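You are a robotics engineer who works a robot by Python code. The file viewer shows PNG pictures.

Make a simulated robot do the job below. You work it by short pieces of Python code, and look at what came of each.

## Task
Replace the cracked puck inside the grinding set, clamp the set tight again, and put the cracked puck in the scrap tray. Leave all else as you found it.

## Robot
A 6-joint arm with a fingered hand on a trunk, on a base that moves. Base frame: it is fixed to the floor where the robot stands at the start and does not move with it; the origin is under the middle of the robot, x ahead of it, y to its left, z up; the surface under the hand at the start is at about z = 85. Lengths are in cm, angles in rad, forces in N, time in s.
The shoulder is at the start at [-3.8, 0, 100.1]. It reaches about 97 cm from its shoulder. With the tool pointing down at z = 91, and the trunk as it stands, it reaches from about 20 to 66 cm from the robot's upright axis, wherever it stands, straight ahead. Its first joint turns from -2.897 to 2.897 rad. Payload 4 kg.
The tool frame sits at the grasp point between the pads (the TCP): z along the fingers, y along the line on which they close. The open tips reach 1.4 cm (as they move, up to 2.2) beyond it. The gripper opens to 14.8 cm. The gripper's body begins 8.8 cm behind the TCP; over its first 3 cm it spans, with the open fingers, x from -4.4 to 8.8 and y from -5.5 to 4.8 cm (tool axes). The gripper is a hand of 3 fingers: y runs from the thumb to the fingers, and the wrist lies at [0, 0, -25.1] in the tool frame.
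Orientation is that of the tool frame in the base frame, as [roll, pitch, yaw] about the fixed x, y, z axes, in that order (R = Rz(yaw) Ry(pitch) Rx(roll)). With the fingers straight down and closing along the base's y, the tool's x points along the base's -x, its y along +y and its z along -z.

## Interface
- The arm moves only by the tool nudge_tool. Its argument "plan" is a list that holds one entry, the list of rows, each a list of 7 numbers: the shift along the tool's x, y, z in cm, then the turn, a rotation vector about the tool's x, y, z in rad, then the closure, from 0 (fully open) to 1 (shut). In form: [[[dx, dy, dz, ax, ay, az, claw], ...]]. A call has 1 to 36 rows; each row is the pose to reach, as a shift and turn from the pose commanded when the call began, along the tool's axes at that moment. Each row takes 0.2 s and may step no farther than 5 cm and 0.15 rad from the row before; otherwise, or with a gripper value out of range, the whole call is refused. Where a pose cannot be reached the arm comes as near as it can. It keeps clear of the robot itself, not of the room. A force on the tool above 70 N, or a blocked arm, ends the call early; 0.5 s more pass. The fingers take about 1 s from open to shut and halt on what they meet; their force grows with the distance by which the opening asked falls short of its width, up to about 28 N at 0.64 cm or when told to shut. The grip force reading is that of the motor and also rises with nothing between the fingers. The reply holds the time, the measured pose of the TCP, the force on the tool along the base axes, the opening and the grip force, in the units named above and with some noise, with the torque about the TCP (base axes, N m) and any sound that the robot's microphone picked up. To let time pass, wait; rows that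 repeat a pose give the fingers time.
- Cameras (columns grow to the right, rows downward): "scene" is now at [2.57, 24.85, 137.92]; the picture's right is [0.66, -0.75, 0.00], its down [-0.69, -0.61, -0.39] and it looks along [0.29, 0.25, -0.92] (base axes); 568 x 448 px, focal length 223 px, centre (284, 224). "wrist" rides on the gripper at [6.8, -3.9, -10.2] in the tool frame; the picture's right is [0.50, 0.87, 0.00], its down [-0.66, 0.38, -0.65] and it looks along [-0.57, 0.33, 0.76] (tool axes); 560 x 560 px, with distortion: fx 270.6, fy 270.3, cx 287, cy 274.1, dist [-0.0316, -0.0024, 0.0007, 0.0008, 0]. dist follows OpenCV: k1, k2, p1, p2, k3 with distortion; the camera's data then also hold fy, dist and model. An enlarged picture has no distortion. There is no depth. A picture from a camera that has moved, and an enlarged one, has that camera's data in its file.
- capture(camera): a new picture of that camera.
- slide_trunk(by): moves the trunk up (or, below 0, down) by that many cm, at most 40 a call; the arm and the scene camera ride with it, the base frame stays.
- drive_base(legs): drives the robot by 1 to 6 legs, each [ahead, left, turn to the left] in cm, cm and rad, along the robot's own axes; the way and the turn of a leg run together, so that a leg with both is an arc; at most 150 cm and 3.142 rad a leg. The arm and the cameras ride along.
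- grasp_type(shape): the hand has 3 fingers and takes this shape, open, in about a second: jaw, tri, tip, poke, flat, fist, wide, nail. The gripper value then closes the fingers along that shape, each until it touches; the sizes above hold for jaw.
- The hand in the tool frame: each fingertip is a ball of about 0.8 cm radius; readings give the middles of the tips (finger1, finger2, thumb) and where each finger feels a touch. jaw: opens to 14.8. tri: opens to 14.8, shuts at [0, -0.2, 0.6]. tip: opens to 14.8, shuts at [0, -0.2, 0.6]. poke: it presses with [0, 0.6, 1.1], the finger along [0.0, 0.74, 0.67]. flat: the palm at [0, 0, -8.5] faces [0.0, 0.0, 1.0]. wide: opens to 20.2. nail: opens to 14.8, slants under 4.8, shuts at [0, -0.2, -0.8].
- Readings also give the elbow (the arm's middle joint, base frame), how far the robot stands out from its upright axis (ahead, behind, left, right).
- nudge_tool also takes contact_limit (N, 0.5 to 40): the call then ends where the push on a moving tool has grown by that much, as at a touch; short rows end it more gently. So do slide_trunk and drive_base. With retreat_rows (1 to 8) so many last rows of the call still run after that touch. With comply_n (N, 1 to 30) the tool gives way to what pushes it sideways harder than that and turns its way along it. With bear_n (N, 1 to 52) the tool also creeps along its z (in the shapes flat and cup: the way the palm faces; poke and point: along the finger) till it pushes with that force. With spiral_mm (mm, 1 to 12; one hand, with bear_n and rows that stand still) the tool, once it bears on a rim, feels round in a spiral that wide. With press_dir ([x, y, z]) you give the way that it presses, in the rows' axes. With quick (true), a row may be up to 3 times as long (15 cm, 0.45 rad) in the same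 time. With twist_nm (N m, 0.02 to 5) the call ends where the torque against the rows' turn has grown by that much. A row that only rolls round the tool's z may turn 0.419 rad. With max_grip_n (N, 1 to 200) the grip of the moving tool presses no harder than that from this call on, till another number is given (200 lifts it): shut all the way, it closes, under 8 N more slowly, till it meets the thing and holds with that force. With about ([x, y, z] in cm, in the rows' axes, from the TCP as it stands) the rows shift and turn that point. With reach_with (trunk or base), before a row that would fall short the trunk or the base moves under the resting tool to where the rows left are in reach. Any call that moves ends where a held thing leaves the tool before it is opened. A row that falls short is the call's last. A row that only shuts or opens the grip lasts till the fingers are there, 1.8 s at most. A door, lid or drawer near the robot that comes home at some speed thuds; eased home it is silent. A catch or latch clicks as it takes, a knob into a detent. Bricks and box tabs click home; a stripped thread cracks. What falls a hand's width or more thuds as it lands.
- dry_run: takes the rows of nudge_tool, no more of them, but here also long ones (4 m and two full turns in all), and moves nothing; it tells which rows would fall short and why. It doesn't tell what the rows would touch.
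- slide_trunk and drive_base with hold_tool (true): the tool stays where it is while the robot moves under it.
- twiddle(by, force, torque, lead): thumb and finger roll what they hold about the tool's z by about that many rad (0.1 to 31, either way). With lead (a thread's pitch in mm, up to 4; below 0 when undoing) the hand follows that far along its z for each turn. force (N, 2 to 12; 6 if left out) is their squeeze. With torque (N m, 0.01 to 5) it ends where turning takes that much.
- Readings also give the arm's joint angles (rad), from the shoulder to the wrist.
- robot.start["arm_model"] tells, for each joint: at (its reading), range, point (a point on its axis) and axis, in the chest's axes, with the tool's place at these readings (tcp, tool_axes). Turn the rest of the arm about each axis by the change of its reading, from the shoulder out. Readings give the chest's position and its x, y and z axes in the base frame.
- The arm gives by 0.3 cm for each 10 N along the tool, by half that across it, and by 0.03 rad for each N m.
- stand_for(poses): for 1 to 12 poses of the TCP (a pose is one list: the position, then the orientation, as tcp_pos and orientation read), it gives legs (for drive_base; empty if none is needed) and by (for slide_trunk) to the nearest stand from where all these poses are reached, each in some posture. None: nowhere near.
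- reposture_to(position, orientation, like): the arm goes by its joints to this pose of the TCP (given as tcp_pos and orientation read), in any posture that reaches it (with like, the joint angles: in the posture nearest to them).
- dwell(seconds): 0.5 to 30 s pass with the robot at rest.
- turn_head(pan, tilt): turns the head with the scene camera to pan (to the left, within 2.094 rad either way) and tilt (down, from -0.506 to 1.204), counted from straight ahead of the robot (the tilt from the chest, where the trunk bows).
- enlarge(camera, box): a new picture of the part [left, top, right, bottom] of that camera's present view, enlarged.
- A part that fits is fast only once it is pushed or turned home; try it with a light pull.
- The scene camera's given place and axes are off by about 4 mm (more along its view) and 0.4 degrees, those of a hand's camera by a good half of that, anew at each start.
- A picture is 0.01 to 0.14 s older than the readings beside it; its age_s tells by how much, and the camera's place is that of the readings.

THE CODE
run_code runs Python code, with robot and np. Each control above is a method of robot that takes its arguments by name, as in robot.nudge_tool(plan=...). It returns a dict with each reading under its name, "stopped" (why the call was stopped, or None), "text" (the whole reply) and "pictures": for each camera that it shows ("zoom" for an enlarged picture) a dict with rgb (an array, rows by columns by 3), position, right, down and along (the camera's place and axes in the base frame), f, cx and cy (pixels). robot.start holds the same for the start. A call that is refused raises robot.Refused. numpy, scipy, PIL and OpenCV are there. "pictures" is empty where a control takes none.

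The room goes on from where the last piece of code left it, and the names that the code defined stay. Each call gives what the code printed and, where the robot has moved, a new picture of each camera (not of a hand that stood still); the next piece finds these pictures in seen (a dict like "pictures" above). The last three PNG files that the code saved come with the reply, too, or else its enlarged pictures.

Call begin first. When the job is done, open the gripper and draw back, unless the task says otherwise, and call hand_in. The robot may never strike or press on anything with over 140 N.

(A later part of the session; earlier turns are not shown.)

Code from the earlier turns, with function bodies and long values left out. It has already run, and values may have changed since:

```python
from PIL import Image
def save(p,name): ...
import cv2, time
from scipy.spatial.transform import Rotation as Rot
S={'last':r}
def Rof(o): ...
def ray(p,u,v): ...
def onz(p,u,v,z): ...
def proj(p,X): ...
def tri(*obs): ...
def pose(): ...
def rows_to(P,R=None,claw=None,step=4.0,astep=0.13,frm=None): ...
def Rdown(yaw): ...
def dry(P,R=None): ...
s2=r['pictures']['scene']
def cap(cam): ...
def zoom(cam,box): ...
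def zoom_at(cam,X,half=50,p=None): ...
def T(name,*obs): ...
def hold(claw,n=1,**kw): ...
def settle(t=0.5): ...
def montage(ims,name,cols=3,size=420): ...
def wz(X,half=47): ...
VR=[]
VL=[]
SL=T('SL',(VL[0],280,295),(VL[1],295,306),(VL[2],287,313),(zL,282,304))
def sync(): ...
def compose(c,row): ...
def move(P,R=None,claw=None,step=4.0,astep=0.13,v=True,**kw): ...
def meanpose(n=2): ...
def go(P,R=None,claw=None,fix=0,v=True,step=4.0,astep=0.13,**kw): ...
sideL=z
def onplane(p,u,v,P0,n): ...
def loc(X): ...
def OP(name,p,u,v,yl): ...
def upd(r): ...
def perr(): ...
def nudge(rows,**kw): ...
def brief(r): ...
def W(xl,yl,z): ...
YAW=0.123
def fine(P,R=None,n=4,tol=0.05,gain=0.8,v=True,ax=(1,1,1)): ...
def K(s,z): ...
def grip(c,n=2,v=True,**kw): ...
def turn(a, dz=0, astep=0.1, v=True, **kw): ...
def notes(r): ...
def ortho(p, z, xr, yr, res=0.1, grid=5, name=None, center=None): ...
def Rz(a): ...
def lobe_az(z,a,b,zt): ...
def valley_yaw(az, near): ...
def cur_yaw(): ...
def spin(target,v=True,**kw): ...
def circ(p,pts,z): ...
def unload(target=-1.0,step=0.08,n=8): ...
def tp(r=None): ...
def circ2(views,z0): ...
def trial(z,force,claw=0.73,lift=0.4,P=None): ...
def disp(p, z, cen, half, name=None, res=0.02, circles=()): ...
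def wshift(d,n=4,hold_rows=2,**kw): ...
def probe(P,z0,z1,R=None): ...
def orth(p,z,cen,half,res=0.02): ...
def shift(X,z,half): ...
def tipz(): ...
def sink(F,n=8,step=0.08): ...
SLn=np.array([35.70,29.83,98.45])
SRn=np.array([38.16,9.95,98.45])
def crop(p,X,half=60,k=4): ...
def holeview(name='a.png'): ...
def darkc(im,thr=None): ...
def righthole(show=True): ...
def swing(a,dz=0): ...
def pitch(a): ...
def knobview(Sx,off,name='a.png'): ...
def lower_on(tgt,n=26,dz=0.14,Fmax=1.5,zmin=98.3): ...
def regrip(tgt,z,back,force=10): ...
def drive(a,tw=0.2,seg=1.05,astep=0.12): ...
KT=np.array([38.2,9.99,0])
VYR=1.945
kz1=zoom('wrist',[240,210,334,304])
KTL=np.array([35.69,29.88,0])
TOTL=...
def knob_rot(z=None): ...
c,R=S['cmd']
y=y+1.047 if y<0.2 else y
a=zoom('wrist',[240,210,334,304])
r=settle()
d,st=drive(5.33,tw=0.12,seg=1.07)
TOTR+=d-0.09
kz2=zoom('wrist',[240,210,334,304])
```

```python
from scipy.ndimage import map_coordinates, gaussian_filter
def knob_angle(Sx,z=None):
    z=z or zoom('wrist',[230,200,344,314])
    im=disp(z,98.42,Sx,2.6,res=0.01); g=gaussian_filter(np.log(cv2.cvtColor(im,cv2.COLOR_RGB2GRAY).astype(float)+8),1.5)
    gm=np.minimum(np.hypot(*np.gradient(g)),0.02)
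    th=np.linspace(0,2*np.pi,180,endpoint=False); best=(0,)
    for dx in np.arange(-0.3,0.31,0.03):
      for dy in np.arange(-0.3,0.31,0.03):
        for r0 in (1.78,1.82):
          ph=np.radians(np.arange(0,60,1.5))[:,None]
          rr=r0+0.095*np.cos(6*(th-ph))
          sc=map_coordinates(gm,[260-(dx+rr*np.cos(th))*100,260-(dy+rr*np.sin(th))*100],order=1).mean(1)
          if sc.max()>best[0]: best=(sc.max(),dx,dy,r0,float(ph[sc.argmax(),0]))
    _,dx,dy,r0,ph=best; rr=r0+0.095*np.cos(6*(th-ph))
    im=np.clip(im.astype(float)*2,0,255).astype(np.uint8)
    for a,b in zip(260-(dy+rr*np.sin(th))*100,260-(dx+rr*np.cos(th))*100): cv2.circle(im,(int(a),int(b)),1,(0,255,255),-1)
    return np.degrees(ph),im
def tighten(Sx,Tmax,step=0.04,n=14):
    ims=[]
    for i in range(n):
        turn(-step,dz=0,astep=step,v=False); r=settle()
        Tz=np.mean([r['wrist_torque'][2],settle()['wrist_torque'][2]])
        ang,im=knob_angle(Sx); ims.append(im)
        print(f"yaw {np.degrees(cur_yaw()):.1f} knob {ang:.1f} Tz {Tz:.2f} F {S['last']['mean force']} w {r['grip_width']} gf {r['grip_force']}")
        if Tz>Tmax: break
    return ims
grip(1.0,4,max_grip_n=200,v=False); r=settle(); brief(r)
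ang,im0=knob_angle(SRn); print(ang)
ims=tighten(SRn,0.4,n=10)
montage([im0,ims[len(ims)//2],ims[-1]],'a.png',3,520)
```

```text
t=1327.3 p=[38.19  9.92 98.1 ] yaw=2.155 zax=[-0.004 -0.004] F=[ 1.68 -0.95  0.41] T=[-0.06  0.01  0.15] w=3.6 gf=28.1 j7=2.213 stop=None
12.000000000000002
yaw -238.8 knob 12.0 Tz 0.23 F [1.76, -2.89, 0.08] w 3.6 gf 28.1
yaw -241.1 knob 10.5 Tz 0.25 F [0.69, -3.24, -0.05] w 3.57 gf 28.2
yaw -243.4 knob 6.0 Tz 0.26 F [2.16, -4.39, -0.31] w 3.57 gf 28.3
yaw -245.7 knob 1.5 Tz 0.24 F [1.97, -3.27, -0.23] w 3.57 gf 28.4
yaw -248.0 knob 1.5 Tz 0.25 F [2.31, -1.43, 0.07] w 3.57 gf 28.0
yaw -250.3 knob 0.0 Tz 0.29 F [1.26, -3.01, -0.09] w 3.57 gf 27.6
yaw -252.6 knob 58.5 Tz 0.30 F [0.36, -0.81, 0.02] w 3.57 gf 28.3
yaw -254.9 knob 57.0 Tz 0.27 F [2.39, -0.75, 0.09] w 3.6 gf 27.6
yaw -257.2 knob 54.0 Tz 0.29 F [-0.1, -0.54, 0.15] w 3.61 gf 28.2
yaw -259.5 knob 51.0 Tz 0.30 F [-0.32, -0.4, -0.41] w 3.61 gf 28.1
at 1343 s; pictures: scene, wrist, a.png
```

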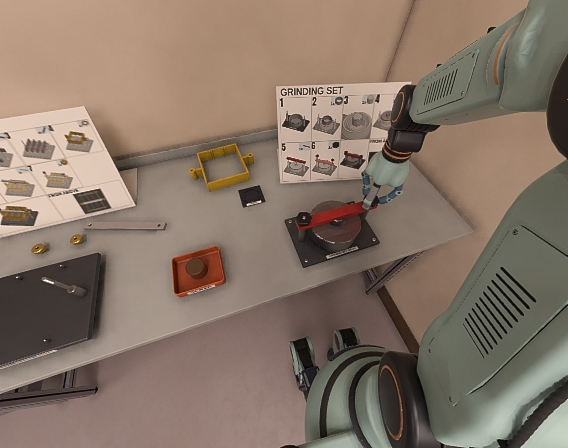

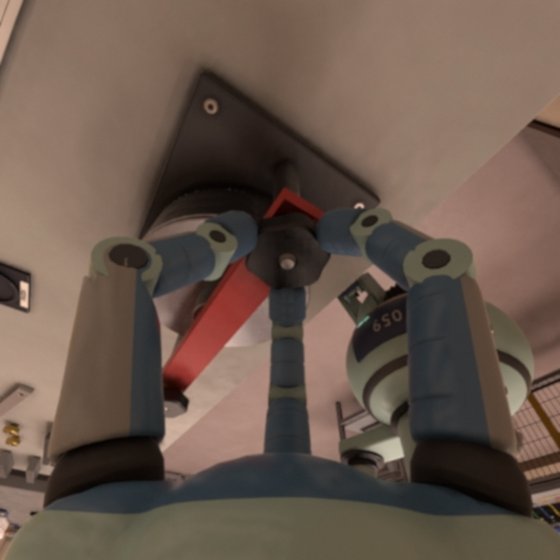

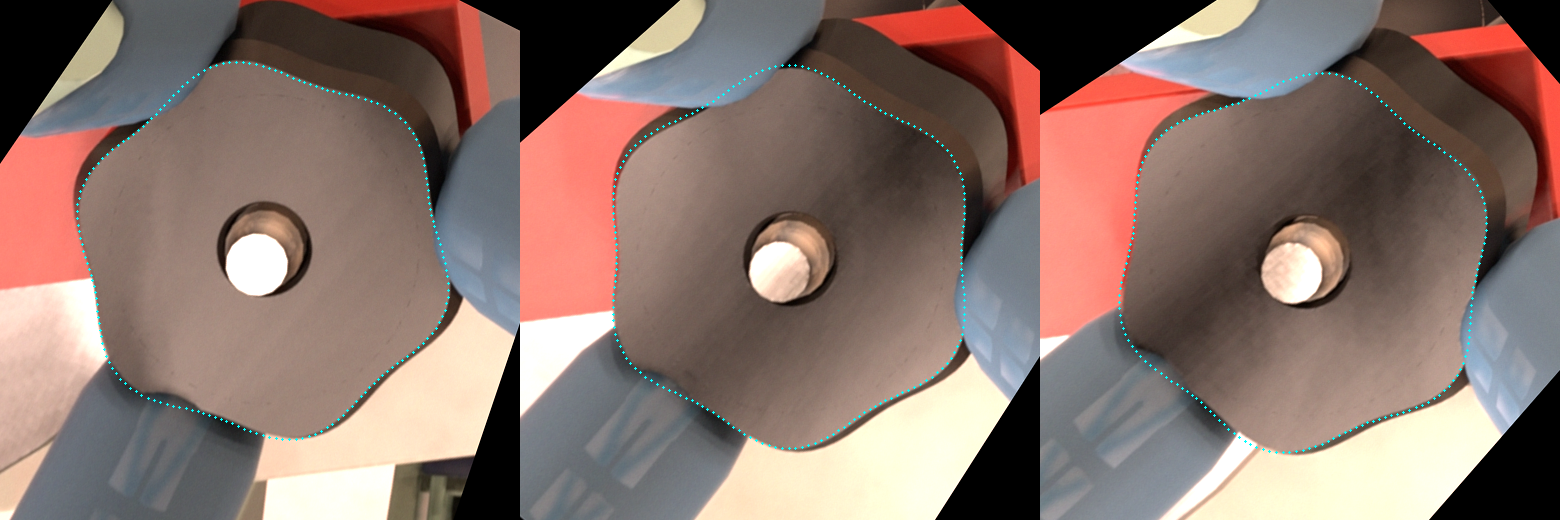

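```python
def valley_for(lobe_deg,near):
    y=np.radians(lobe_deg); return y+np.round((near-y)/(np.pi/3))*np.pi/3
def release():
    turn(0.04,astep=0.04,v=False); grip(0.6,2,v=False); settle()
def take(Sx,tgt,near,z=98.15):
    ang,im=knob_angle(Sx); y=valley_for(ang,near); print('lobes',ang,'yaw',y)
    a=y-cur_yaw()
    if abs(a)>0.01: turn(a,astep=0.35,v=False)
    settle(); fine(K(tgt,z),Rdown(y),n=4,tol=0.06,v=False)
    grip(0.70,2,v=False); grip(1.0,4,max_grip_n=200,v=False); r=settle(); brief(r)
    F=np.array(r['mean force'])
    if np.abs(F).max()>2.5:
        c,R=S['cmd']; move(c+np.clip(F*0.015,-0.1,0.1),v=False)
release(); take(SRn,KT,-0.2)
imsR=tighten(SRn,0.45,step=0.1,n=10)
release(); c,R=S['cmd']; go(K(c,102.5),step=1.5)
go(K(KTL,102.5),Rdown(0.3)); S['cmd']=meanpose(1)
go(K(KTL,98.4),Rdown(0.3),step=1.0,contact_limit=4)
take(SLn,KTL,0.3)
imsL=tighten(SLn,0.45,step=0.1,n=14)
montage([imsR[-1],imsL[-1]],'a.png',2,520)
```

```text
lobes 52.50000000000001 yaw -0.13089969389957445
t=1353.5 p=[38.21  9.97 98.08] yaw=-0.130 zax=[-0.001 -0.003] F=[-0.37  0.58 -0.08] T=[-0.01  0.01  0.02] w=3.6 gf=19.6 j7=-1.785 stop=None
yaw -12.8 knob 52.5 Tz 0.03 F [-0.01, -0.17, 0.1] w 3.59 gf 20.7
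yaw -18.6 knob 49.5 Tz 0.29 F [1.05, 0.37, -3.12] w 3.57 gf 28.5
yaw -24.3 knob 43.5 Tz 0.35 F [-1.78, 0.05, -2.76] w 3.6 gf 28.0
yaw -30.0 knob 40.5 Tz 0.33 F [-1.89, 0.34, -3.48] w 3.56 gf 27.6
yaw -35.7 knob 34.5 Tz 0.33 F [-1.2, 0.0, -3.66] w 3.58 gf 28.2
yaw -41.5 knob 33.0 Tz 0.39 F [-1.06, -0.49, -3.32] w 3.58 gf 28.3
yaw -47.2 knob 27.0 Tz 0.43 F [-1.81, 0.35, -3.61] w 3.6 gf 28.4
yaw -52.9 knob 21.0 Tz 0.46 F [-0.82, 0.1, -3.41] w 3.58 gf 27.6
t=1372.1 p=[ 38.2   10.07 102.41] yaw=-0.888 zax=[ 0.001 -0.002] F=[ 0.21 -0.09 -0.16] T=[ 0.03 -0.02  0.02] w=5.88 gf=0.0 j7=-1.03 stop=None
t=1375.0 p=[ 35.62  30.13 102.5 ] yaw=0.292 zax=[0.001 0.002] F=[ 0.13  0.12 -0.03] T=[0.   0.01 0.  ] w=5.88 gf=0.2 j7=-1.628 stop=None
t=1378.0 p=[35.7  29.73 98.42] yaw=0.299 zax=[0.001 0.002] F=[ 0.35  0.22 -0.27] T=[-0.01  0.01  0.02] w=5.88 gf=0.0 j7=-1.649 stop=None
lobes 21.0 yaw 0.3665191429188092
t=1384.3 p=[35.58 29.87 97.91] yaw=0.370 zax=[-0.004 -0.001] F=[-1.49 -1.58  0.1 ] T=[ 0.02 -0.03  0.08] w=3.62 gf=28.0 j7=-1.714 stop=None
yaw 15.3 knob 19.5 Tz 0.17 F [-3.07, -2.47, 0.15] w 3.62 gf 28.0
yaw 9.5 knob 15.0 Tz 0.18 F [-2.56, -3.16, 0.36] w 3.62 gf 28.2
yaw 3.8 knob 9.0 Tz 0.18 F [-1.27, -3.42, 0.08] w 3.62 gf 28.1
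yaw -1.9 knob 3.0 Tz 0.24 F [-1.0, -3.53, -0.44] w 3.62 gf 27.5
yaw -7.7 knob 57.0 Tz 0.26 F [-1.21, -3.03, 0.0] w 3.62 gf 27.6
yaw -13.4 knob 54.0 Tz 0.24 F [-1.13, -0.47, -4.93] w 3.61 gf 27.7
yaw -19.1 knob 49.5 Tz 0.27 F [-0.42, -0.54, -2.77] w 3.6 gf 27.9
yaw -24.8 knob 43.5 Tz 0.33 F [-0.24, -0.67, -4.71] w 3.57 gf 27.8
yaw -30.6 knob 40.5 Tz 0.33 F [-0.86, -0.39, -2.76] w 3.56 gf 27.9
yaw -36.3 knob 34.5 Tz 0.36 F [-0.81, -0.46, -2.53] w 3.56 gf 28.0
yaw -42.0 knob 28.5 Tz 0.38 F [-0.9, -0.3, 0.05] w 3.56 gf 28.0
yaw -47.8 knob 22.5 Tz 0.45 F [-0.42, -0.38, 0.04] w 3.56 gf 28.0
yaw -53.5 knob 21.0 Tz 0.49 F [-0.52, -1.05, 0.31] w 3.56 gf 27.9
at 1405 s; pictures: scene, wrist, a.png
```

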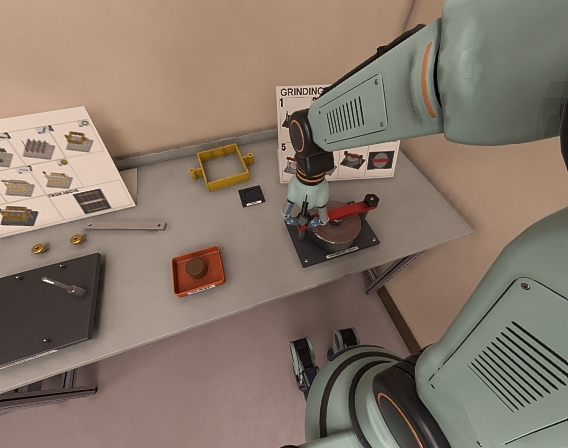

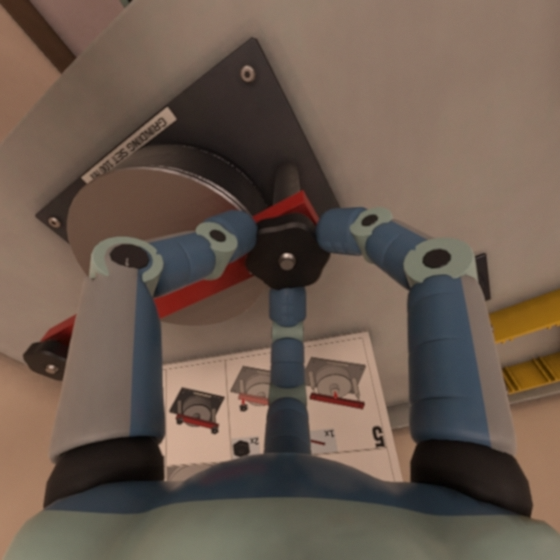

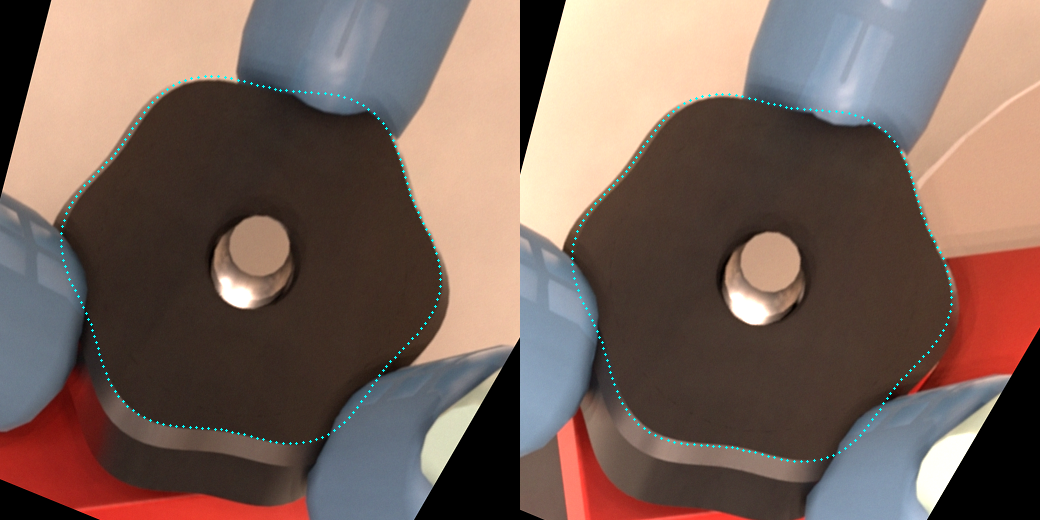

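```python
release(); r=settle(3); print('left lobes after release',knob_angle(SLn)[0])
c,R=S['cmd']; go(K(c,104),step=1.5)
go(K(SRn,103),Rdown(YAW),claw=0.3); print('right lobes',knob_angle(SRn,wz(K(SRn,98.4),50))[0])
fr=wz(SRn,50)
go(K(SLn,103),Rdown(YAW)); fl=wz(SLn,50)
montage([VR[0],fr,VL[2],fl],'a.png',2,480)
go([35,44,107],Rdown(-1.2)); S['cmd']=meanpose(1)
Rs2=Rot.from_euler('x',-0.55).as_matrix()@Rdown(-1.9)
dry([34,44,100],Rs2)
```

```text
left lobes after release 21.0
t=1412.8 p=[ 35.79  29.87 104.07] yaw=-0.893 zax=[-0.004  0.004] F=[ 0.16  0.07 -0.4 ] T=[ 0.02  0.03 -0.04] w=5.99 gf=0.1 j7=-0.457 stop=None
t=1415.4 p=[ 38.22   9.74 103.11] yaw=0.126 zax=[-0.002  0.003] F=[-0.12  0.09  0.32] T=[0.04 0.   0.02] w=10.07 gf=0.0 j7=-2.053 stop=None
right lobes 22.5
t=1417.5 p=[ 35.64  29.56 102.96] yaw=0.125 zax=[ 0.    -0.001] F=[ 0.01  0.39 -0.08] T=[0.01 0.01 0.01] w=10.07 gf=0.1 j7=-1.475 stop=None
t=1420.6 p=[ 34.99  43.8  106.9 ] yaw=-1.198 zax=[ 0.001 -0.003] F=[0.02 0.07 0.13] T=[ 0.    0.02 -0.01] w=10.07 gf=0.0 j7=0.227 stop=None
every row is in reach
fingertips at the last pose, as now bent (base frame): [[38.6, 47.1, 97.5], [35.2, 38.7, 102.6], [28.4, 45.4, 98.6]]
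at 1421 s; pictures: scene, wrist, a.png
```

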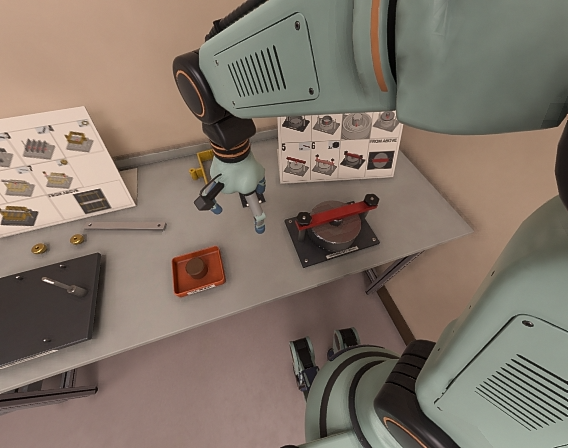

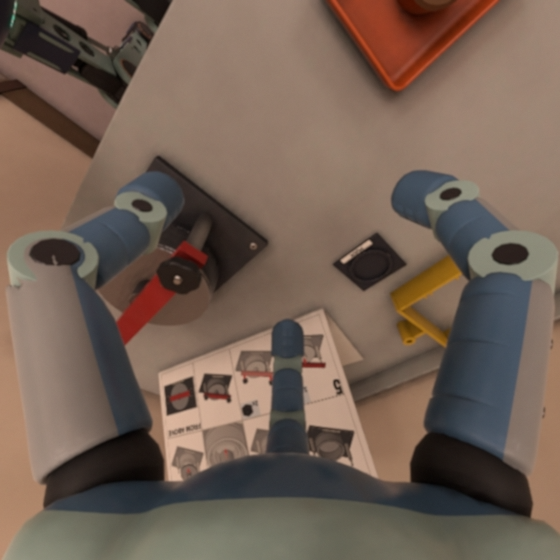

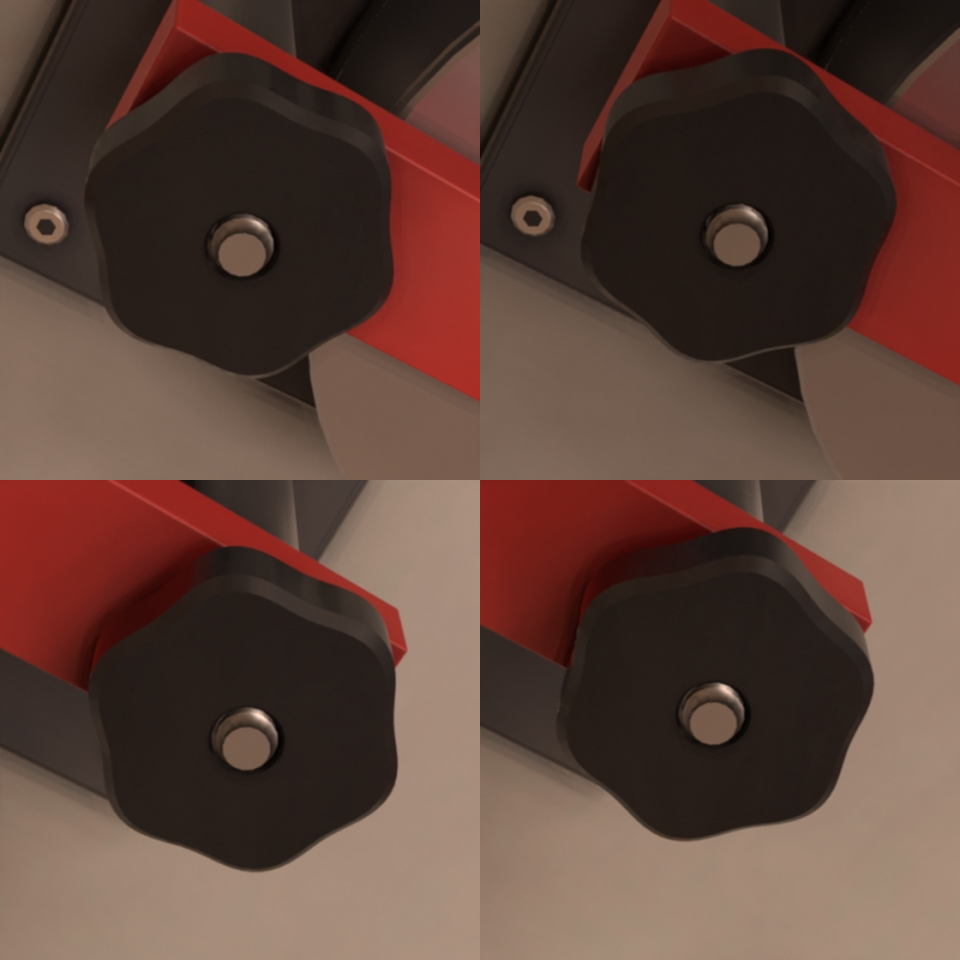

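```python
r=go([34,44,107],Rs2)
r=go([34,44,100],Rs2,step=2,contact_limit=5)
z=wz(SL-[0,0,3],90); montage([sideL,z],'a.png',2,560)
S['cmd']=meanpose(1)
go([33,44,110],Rs2); go([31,36,113],Rdown(-0.6))
upd(robot.grasp_type(shape='jaw')); S['claw']=0.0
go([28,18,117],Rdown(-0.3),claw=0.0); grip(0.0,2)
upd(robot.turn_head(pan=0.1,tilt=0.95))
sf=cap('scene')
a=ortho(s2,85,(-16,42),(-45,75),0.12,0); b=ortho(sf,85,(-16,42),(-45,75),0.12,0)
Image.fromarray(np.vstack([a,b])).save('b.png')
z=zoom_at('scene',W(2,20,88),65); save(z,'c.png')
```

```text
t=1423.3 p=[ 34.04  44.07 107.08] yaw=-1.850 zax=[ 0.002 -0.522] F=[-0.18 -0.09 -0.28] T=[ 0.02 -0.03  0.04] w=10.07 gf=0.1 j7=1.265 stop=None
t=1427.0 p=[34.11 43.88 99.94] yaw=-1.850 zax=[ 0.003 -0.522] F=[ 0.13 -0.02  0.01] T=[ 0.02  0.04 -0.01] w=10.07 gf=0.0 j7=1.332 stop=None
t=1429.1 p=[ 33.02  43.99 110.09] yaw=-1.859 zax=[-0.001 -0.52 ] F=[ 0.07  0.08 -0.42] T=[ 0.01  0.01 -0.03] w=10.07 gf=0.2 j7=1.26 stop=None
t=1432.2 p=[ 30.94  36.19 113.07] yaw=-0.607 zax=[0.001 0.002] F=[ 0.22 -0.04 -0.04] T=[-0.02  0.02 -0.03] w=10.07 gf=0.0 j7=-0.506 stop=None
t=1435.0 p=[ 27.59  18.27 117.1 ] yaw=-0.313 zax=[0.001 0.003] F=[-0.18  0.1   0.06] T=[-0.02  0.01 -0.01] w=14.71 gf=0.1 j7=-1.435 stop=None
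t=1435.4 p=[ 27.59  18.27 117.1 ] yaw=-0.313 zax=[0.001 0.003] F=[0.23 0.09 0.1 ] T=[0.01 0.   0.02] w=14.71 gf=0.1 j7=-1.435 stop=None
   tips [[7.14, 4.13, 0.54], [-7.11, 4.05, 0.67], [0.04, -8.2, 0.52]]
at 1437 s; pictures: scene, wrist, a.png, b.png, c.png
```

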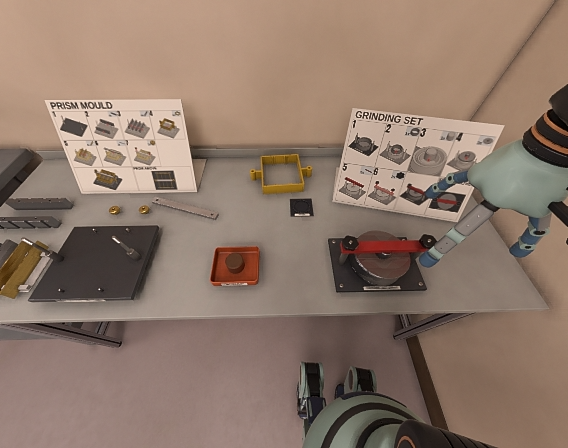

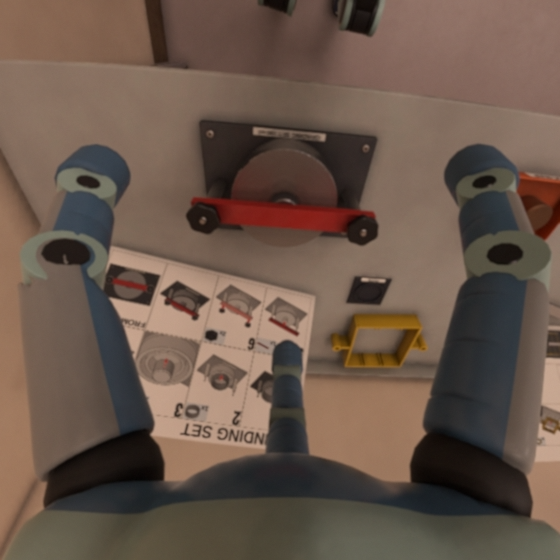

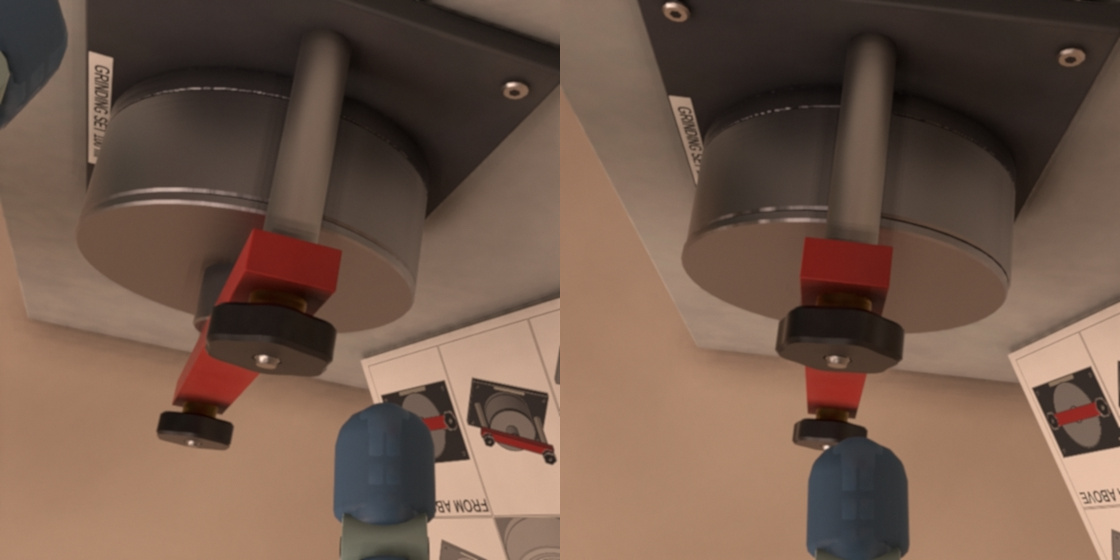

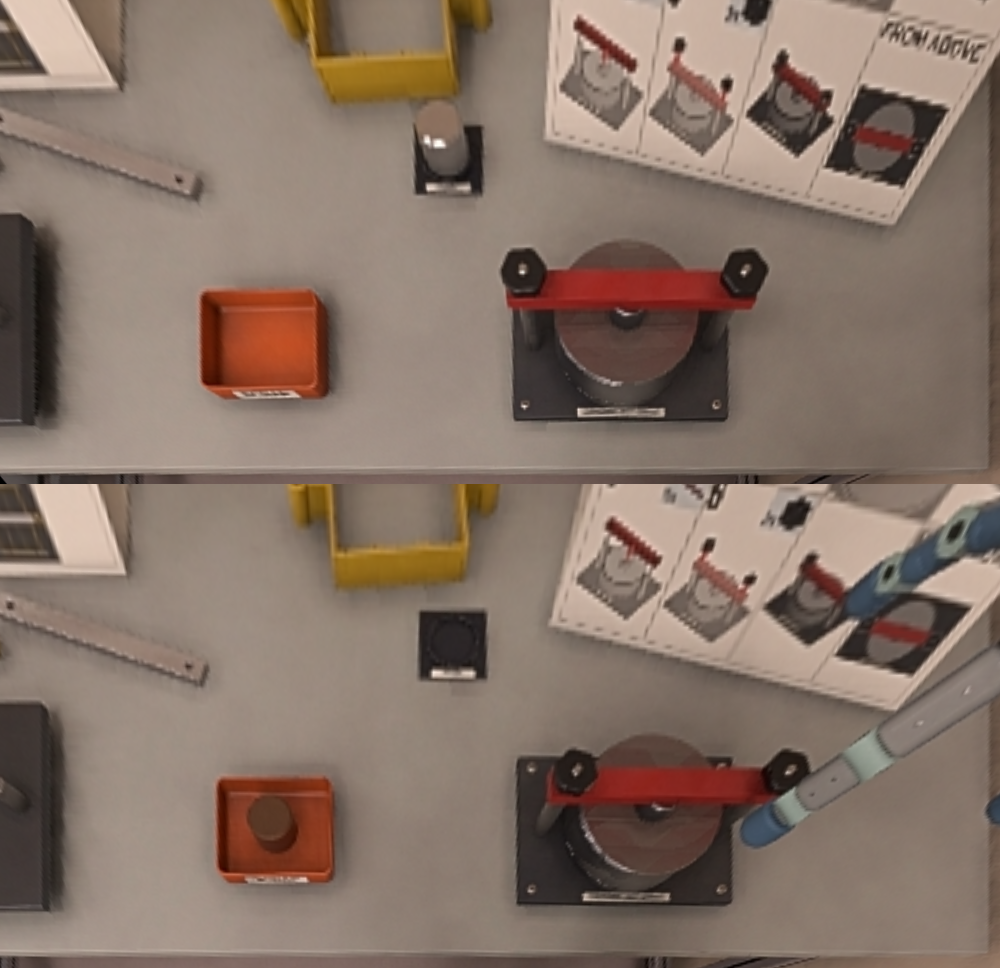

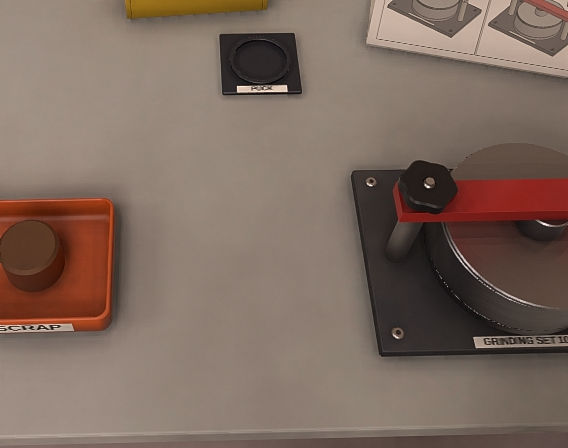

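Request:
hand_in()

```text
Handed in.
```

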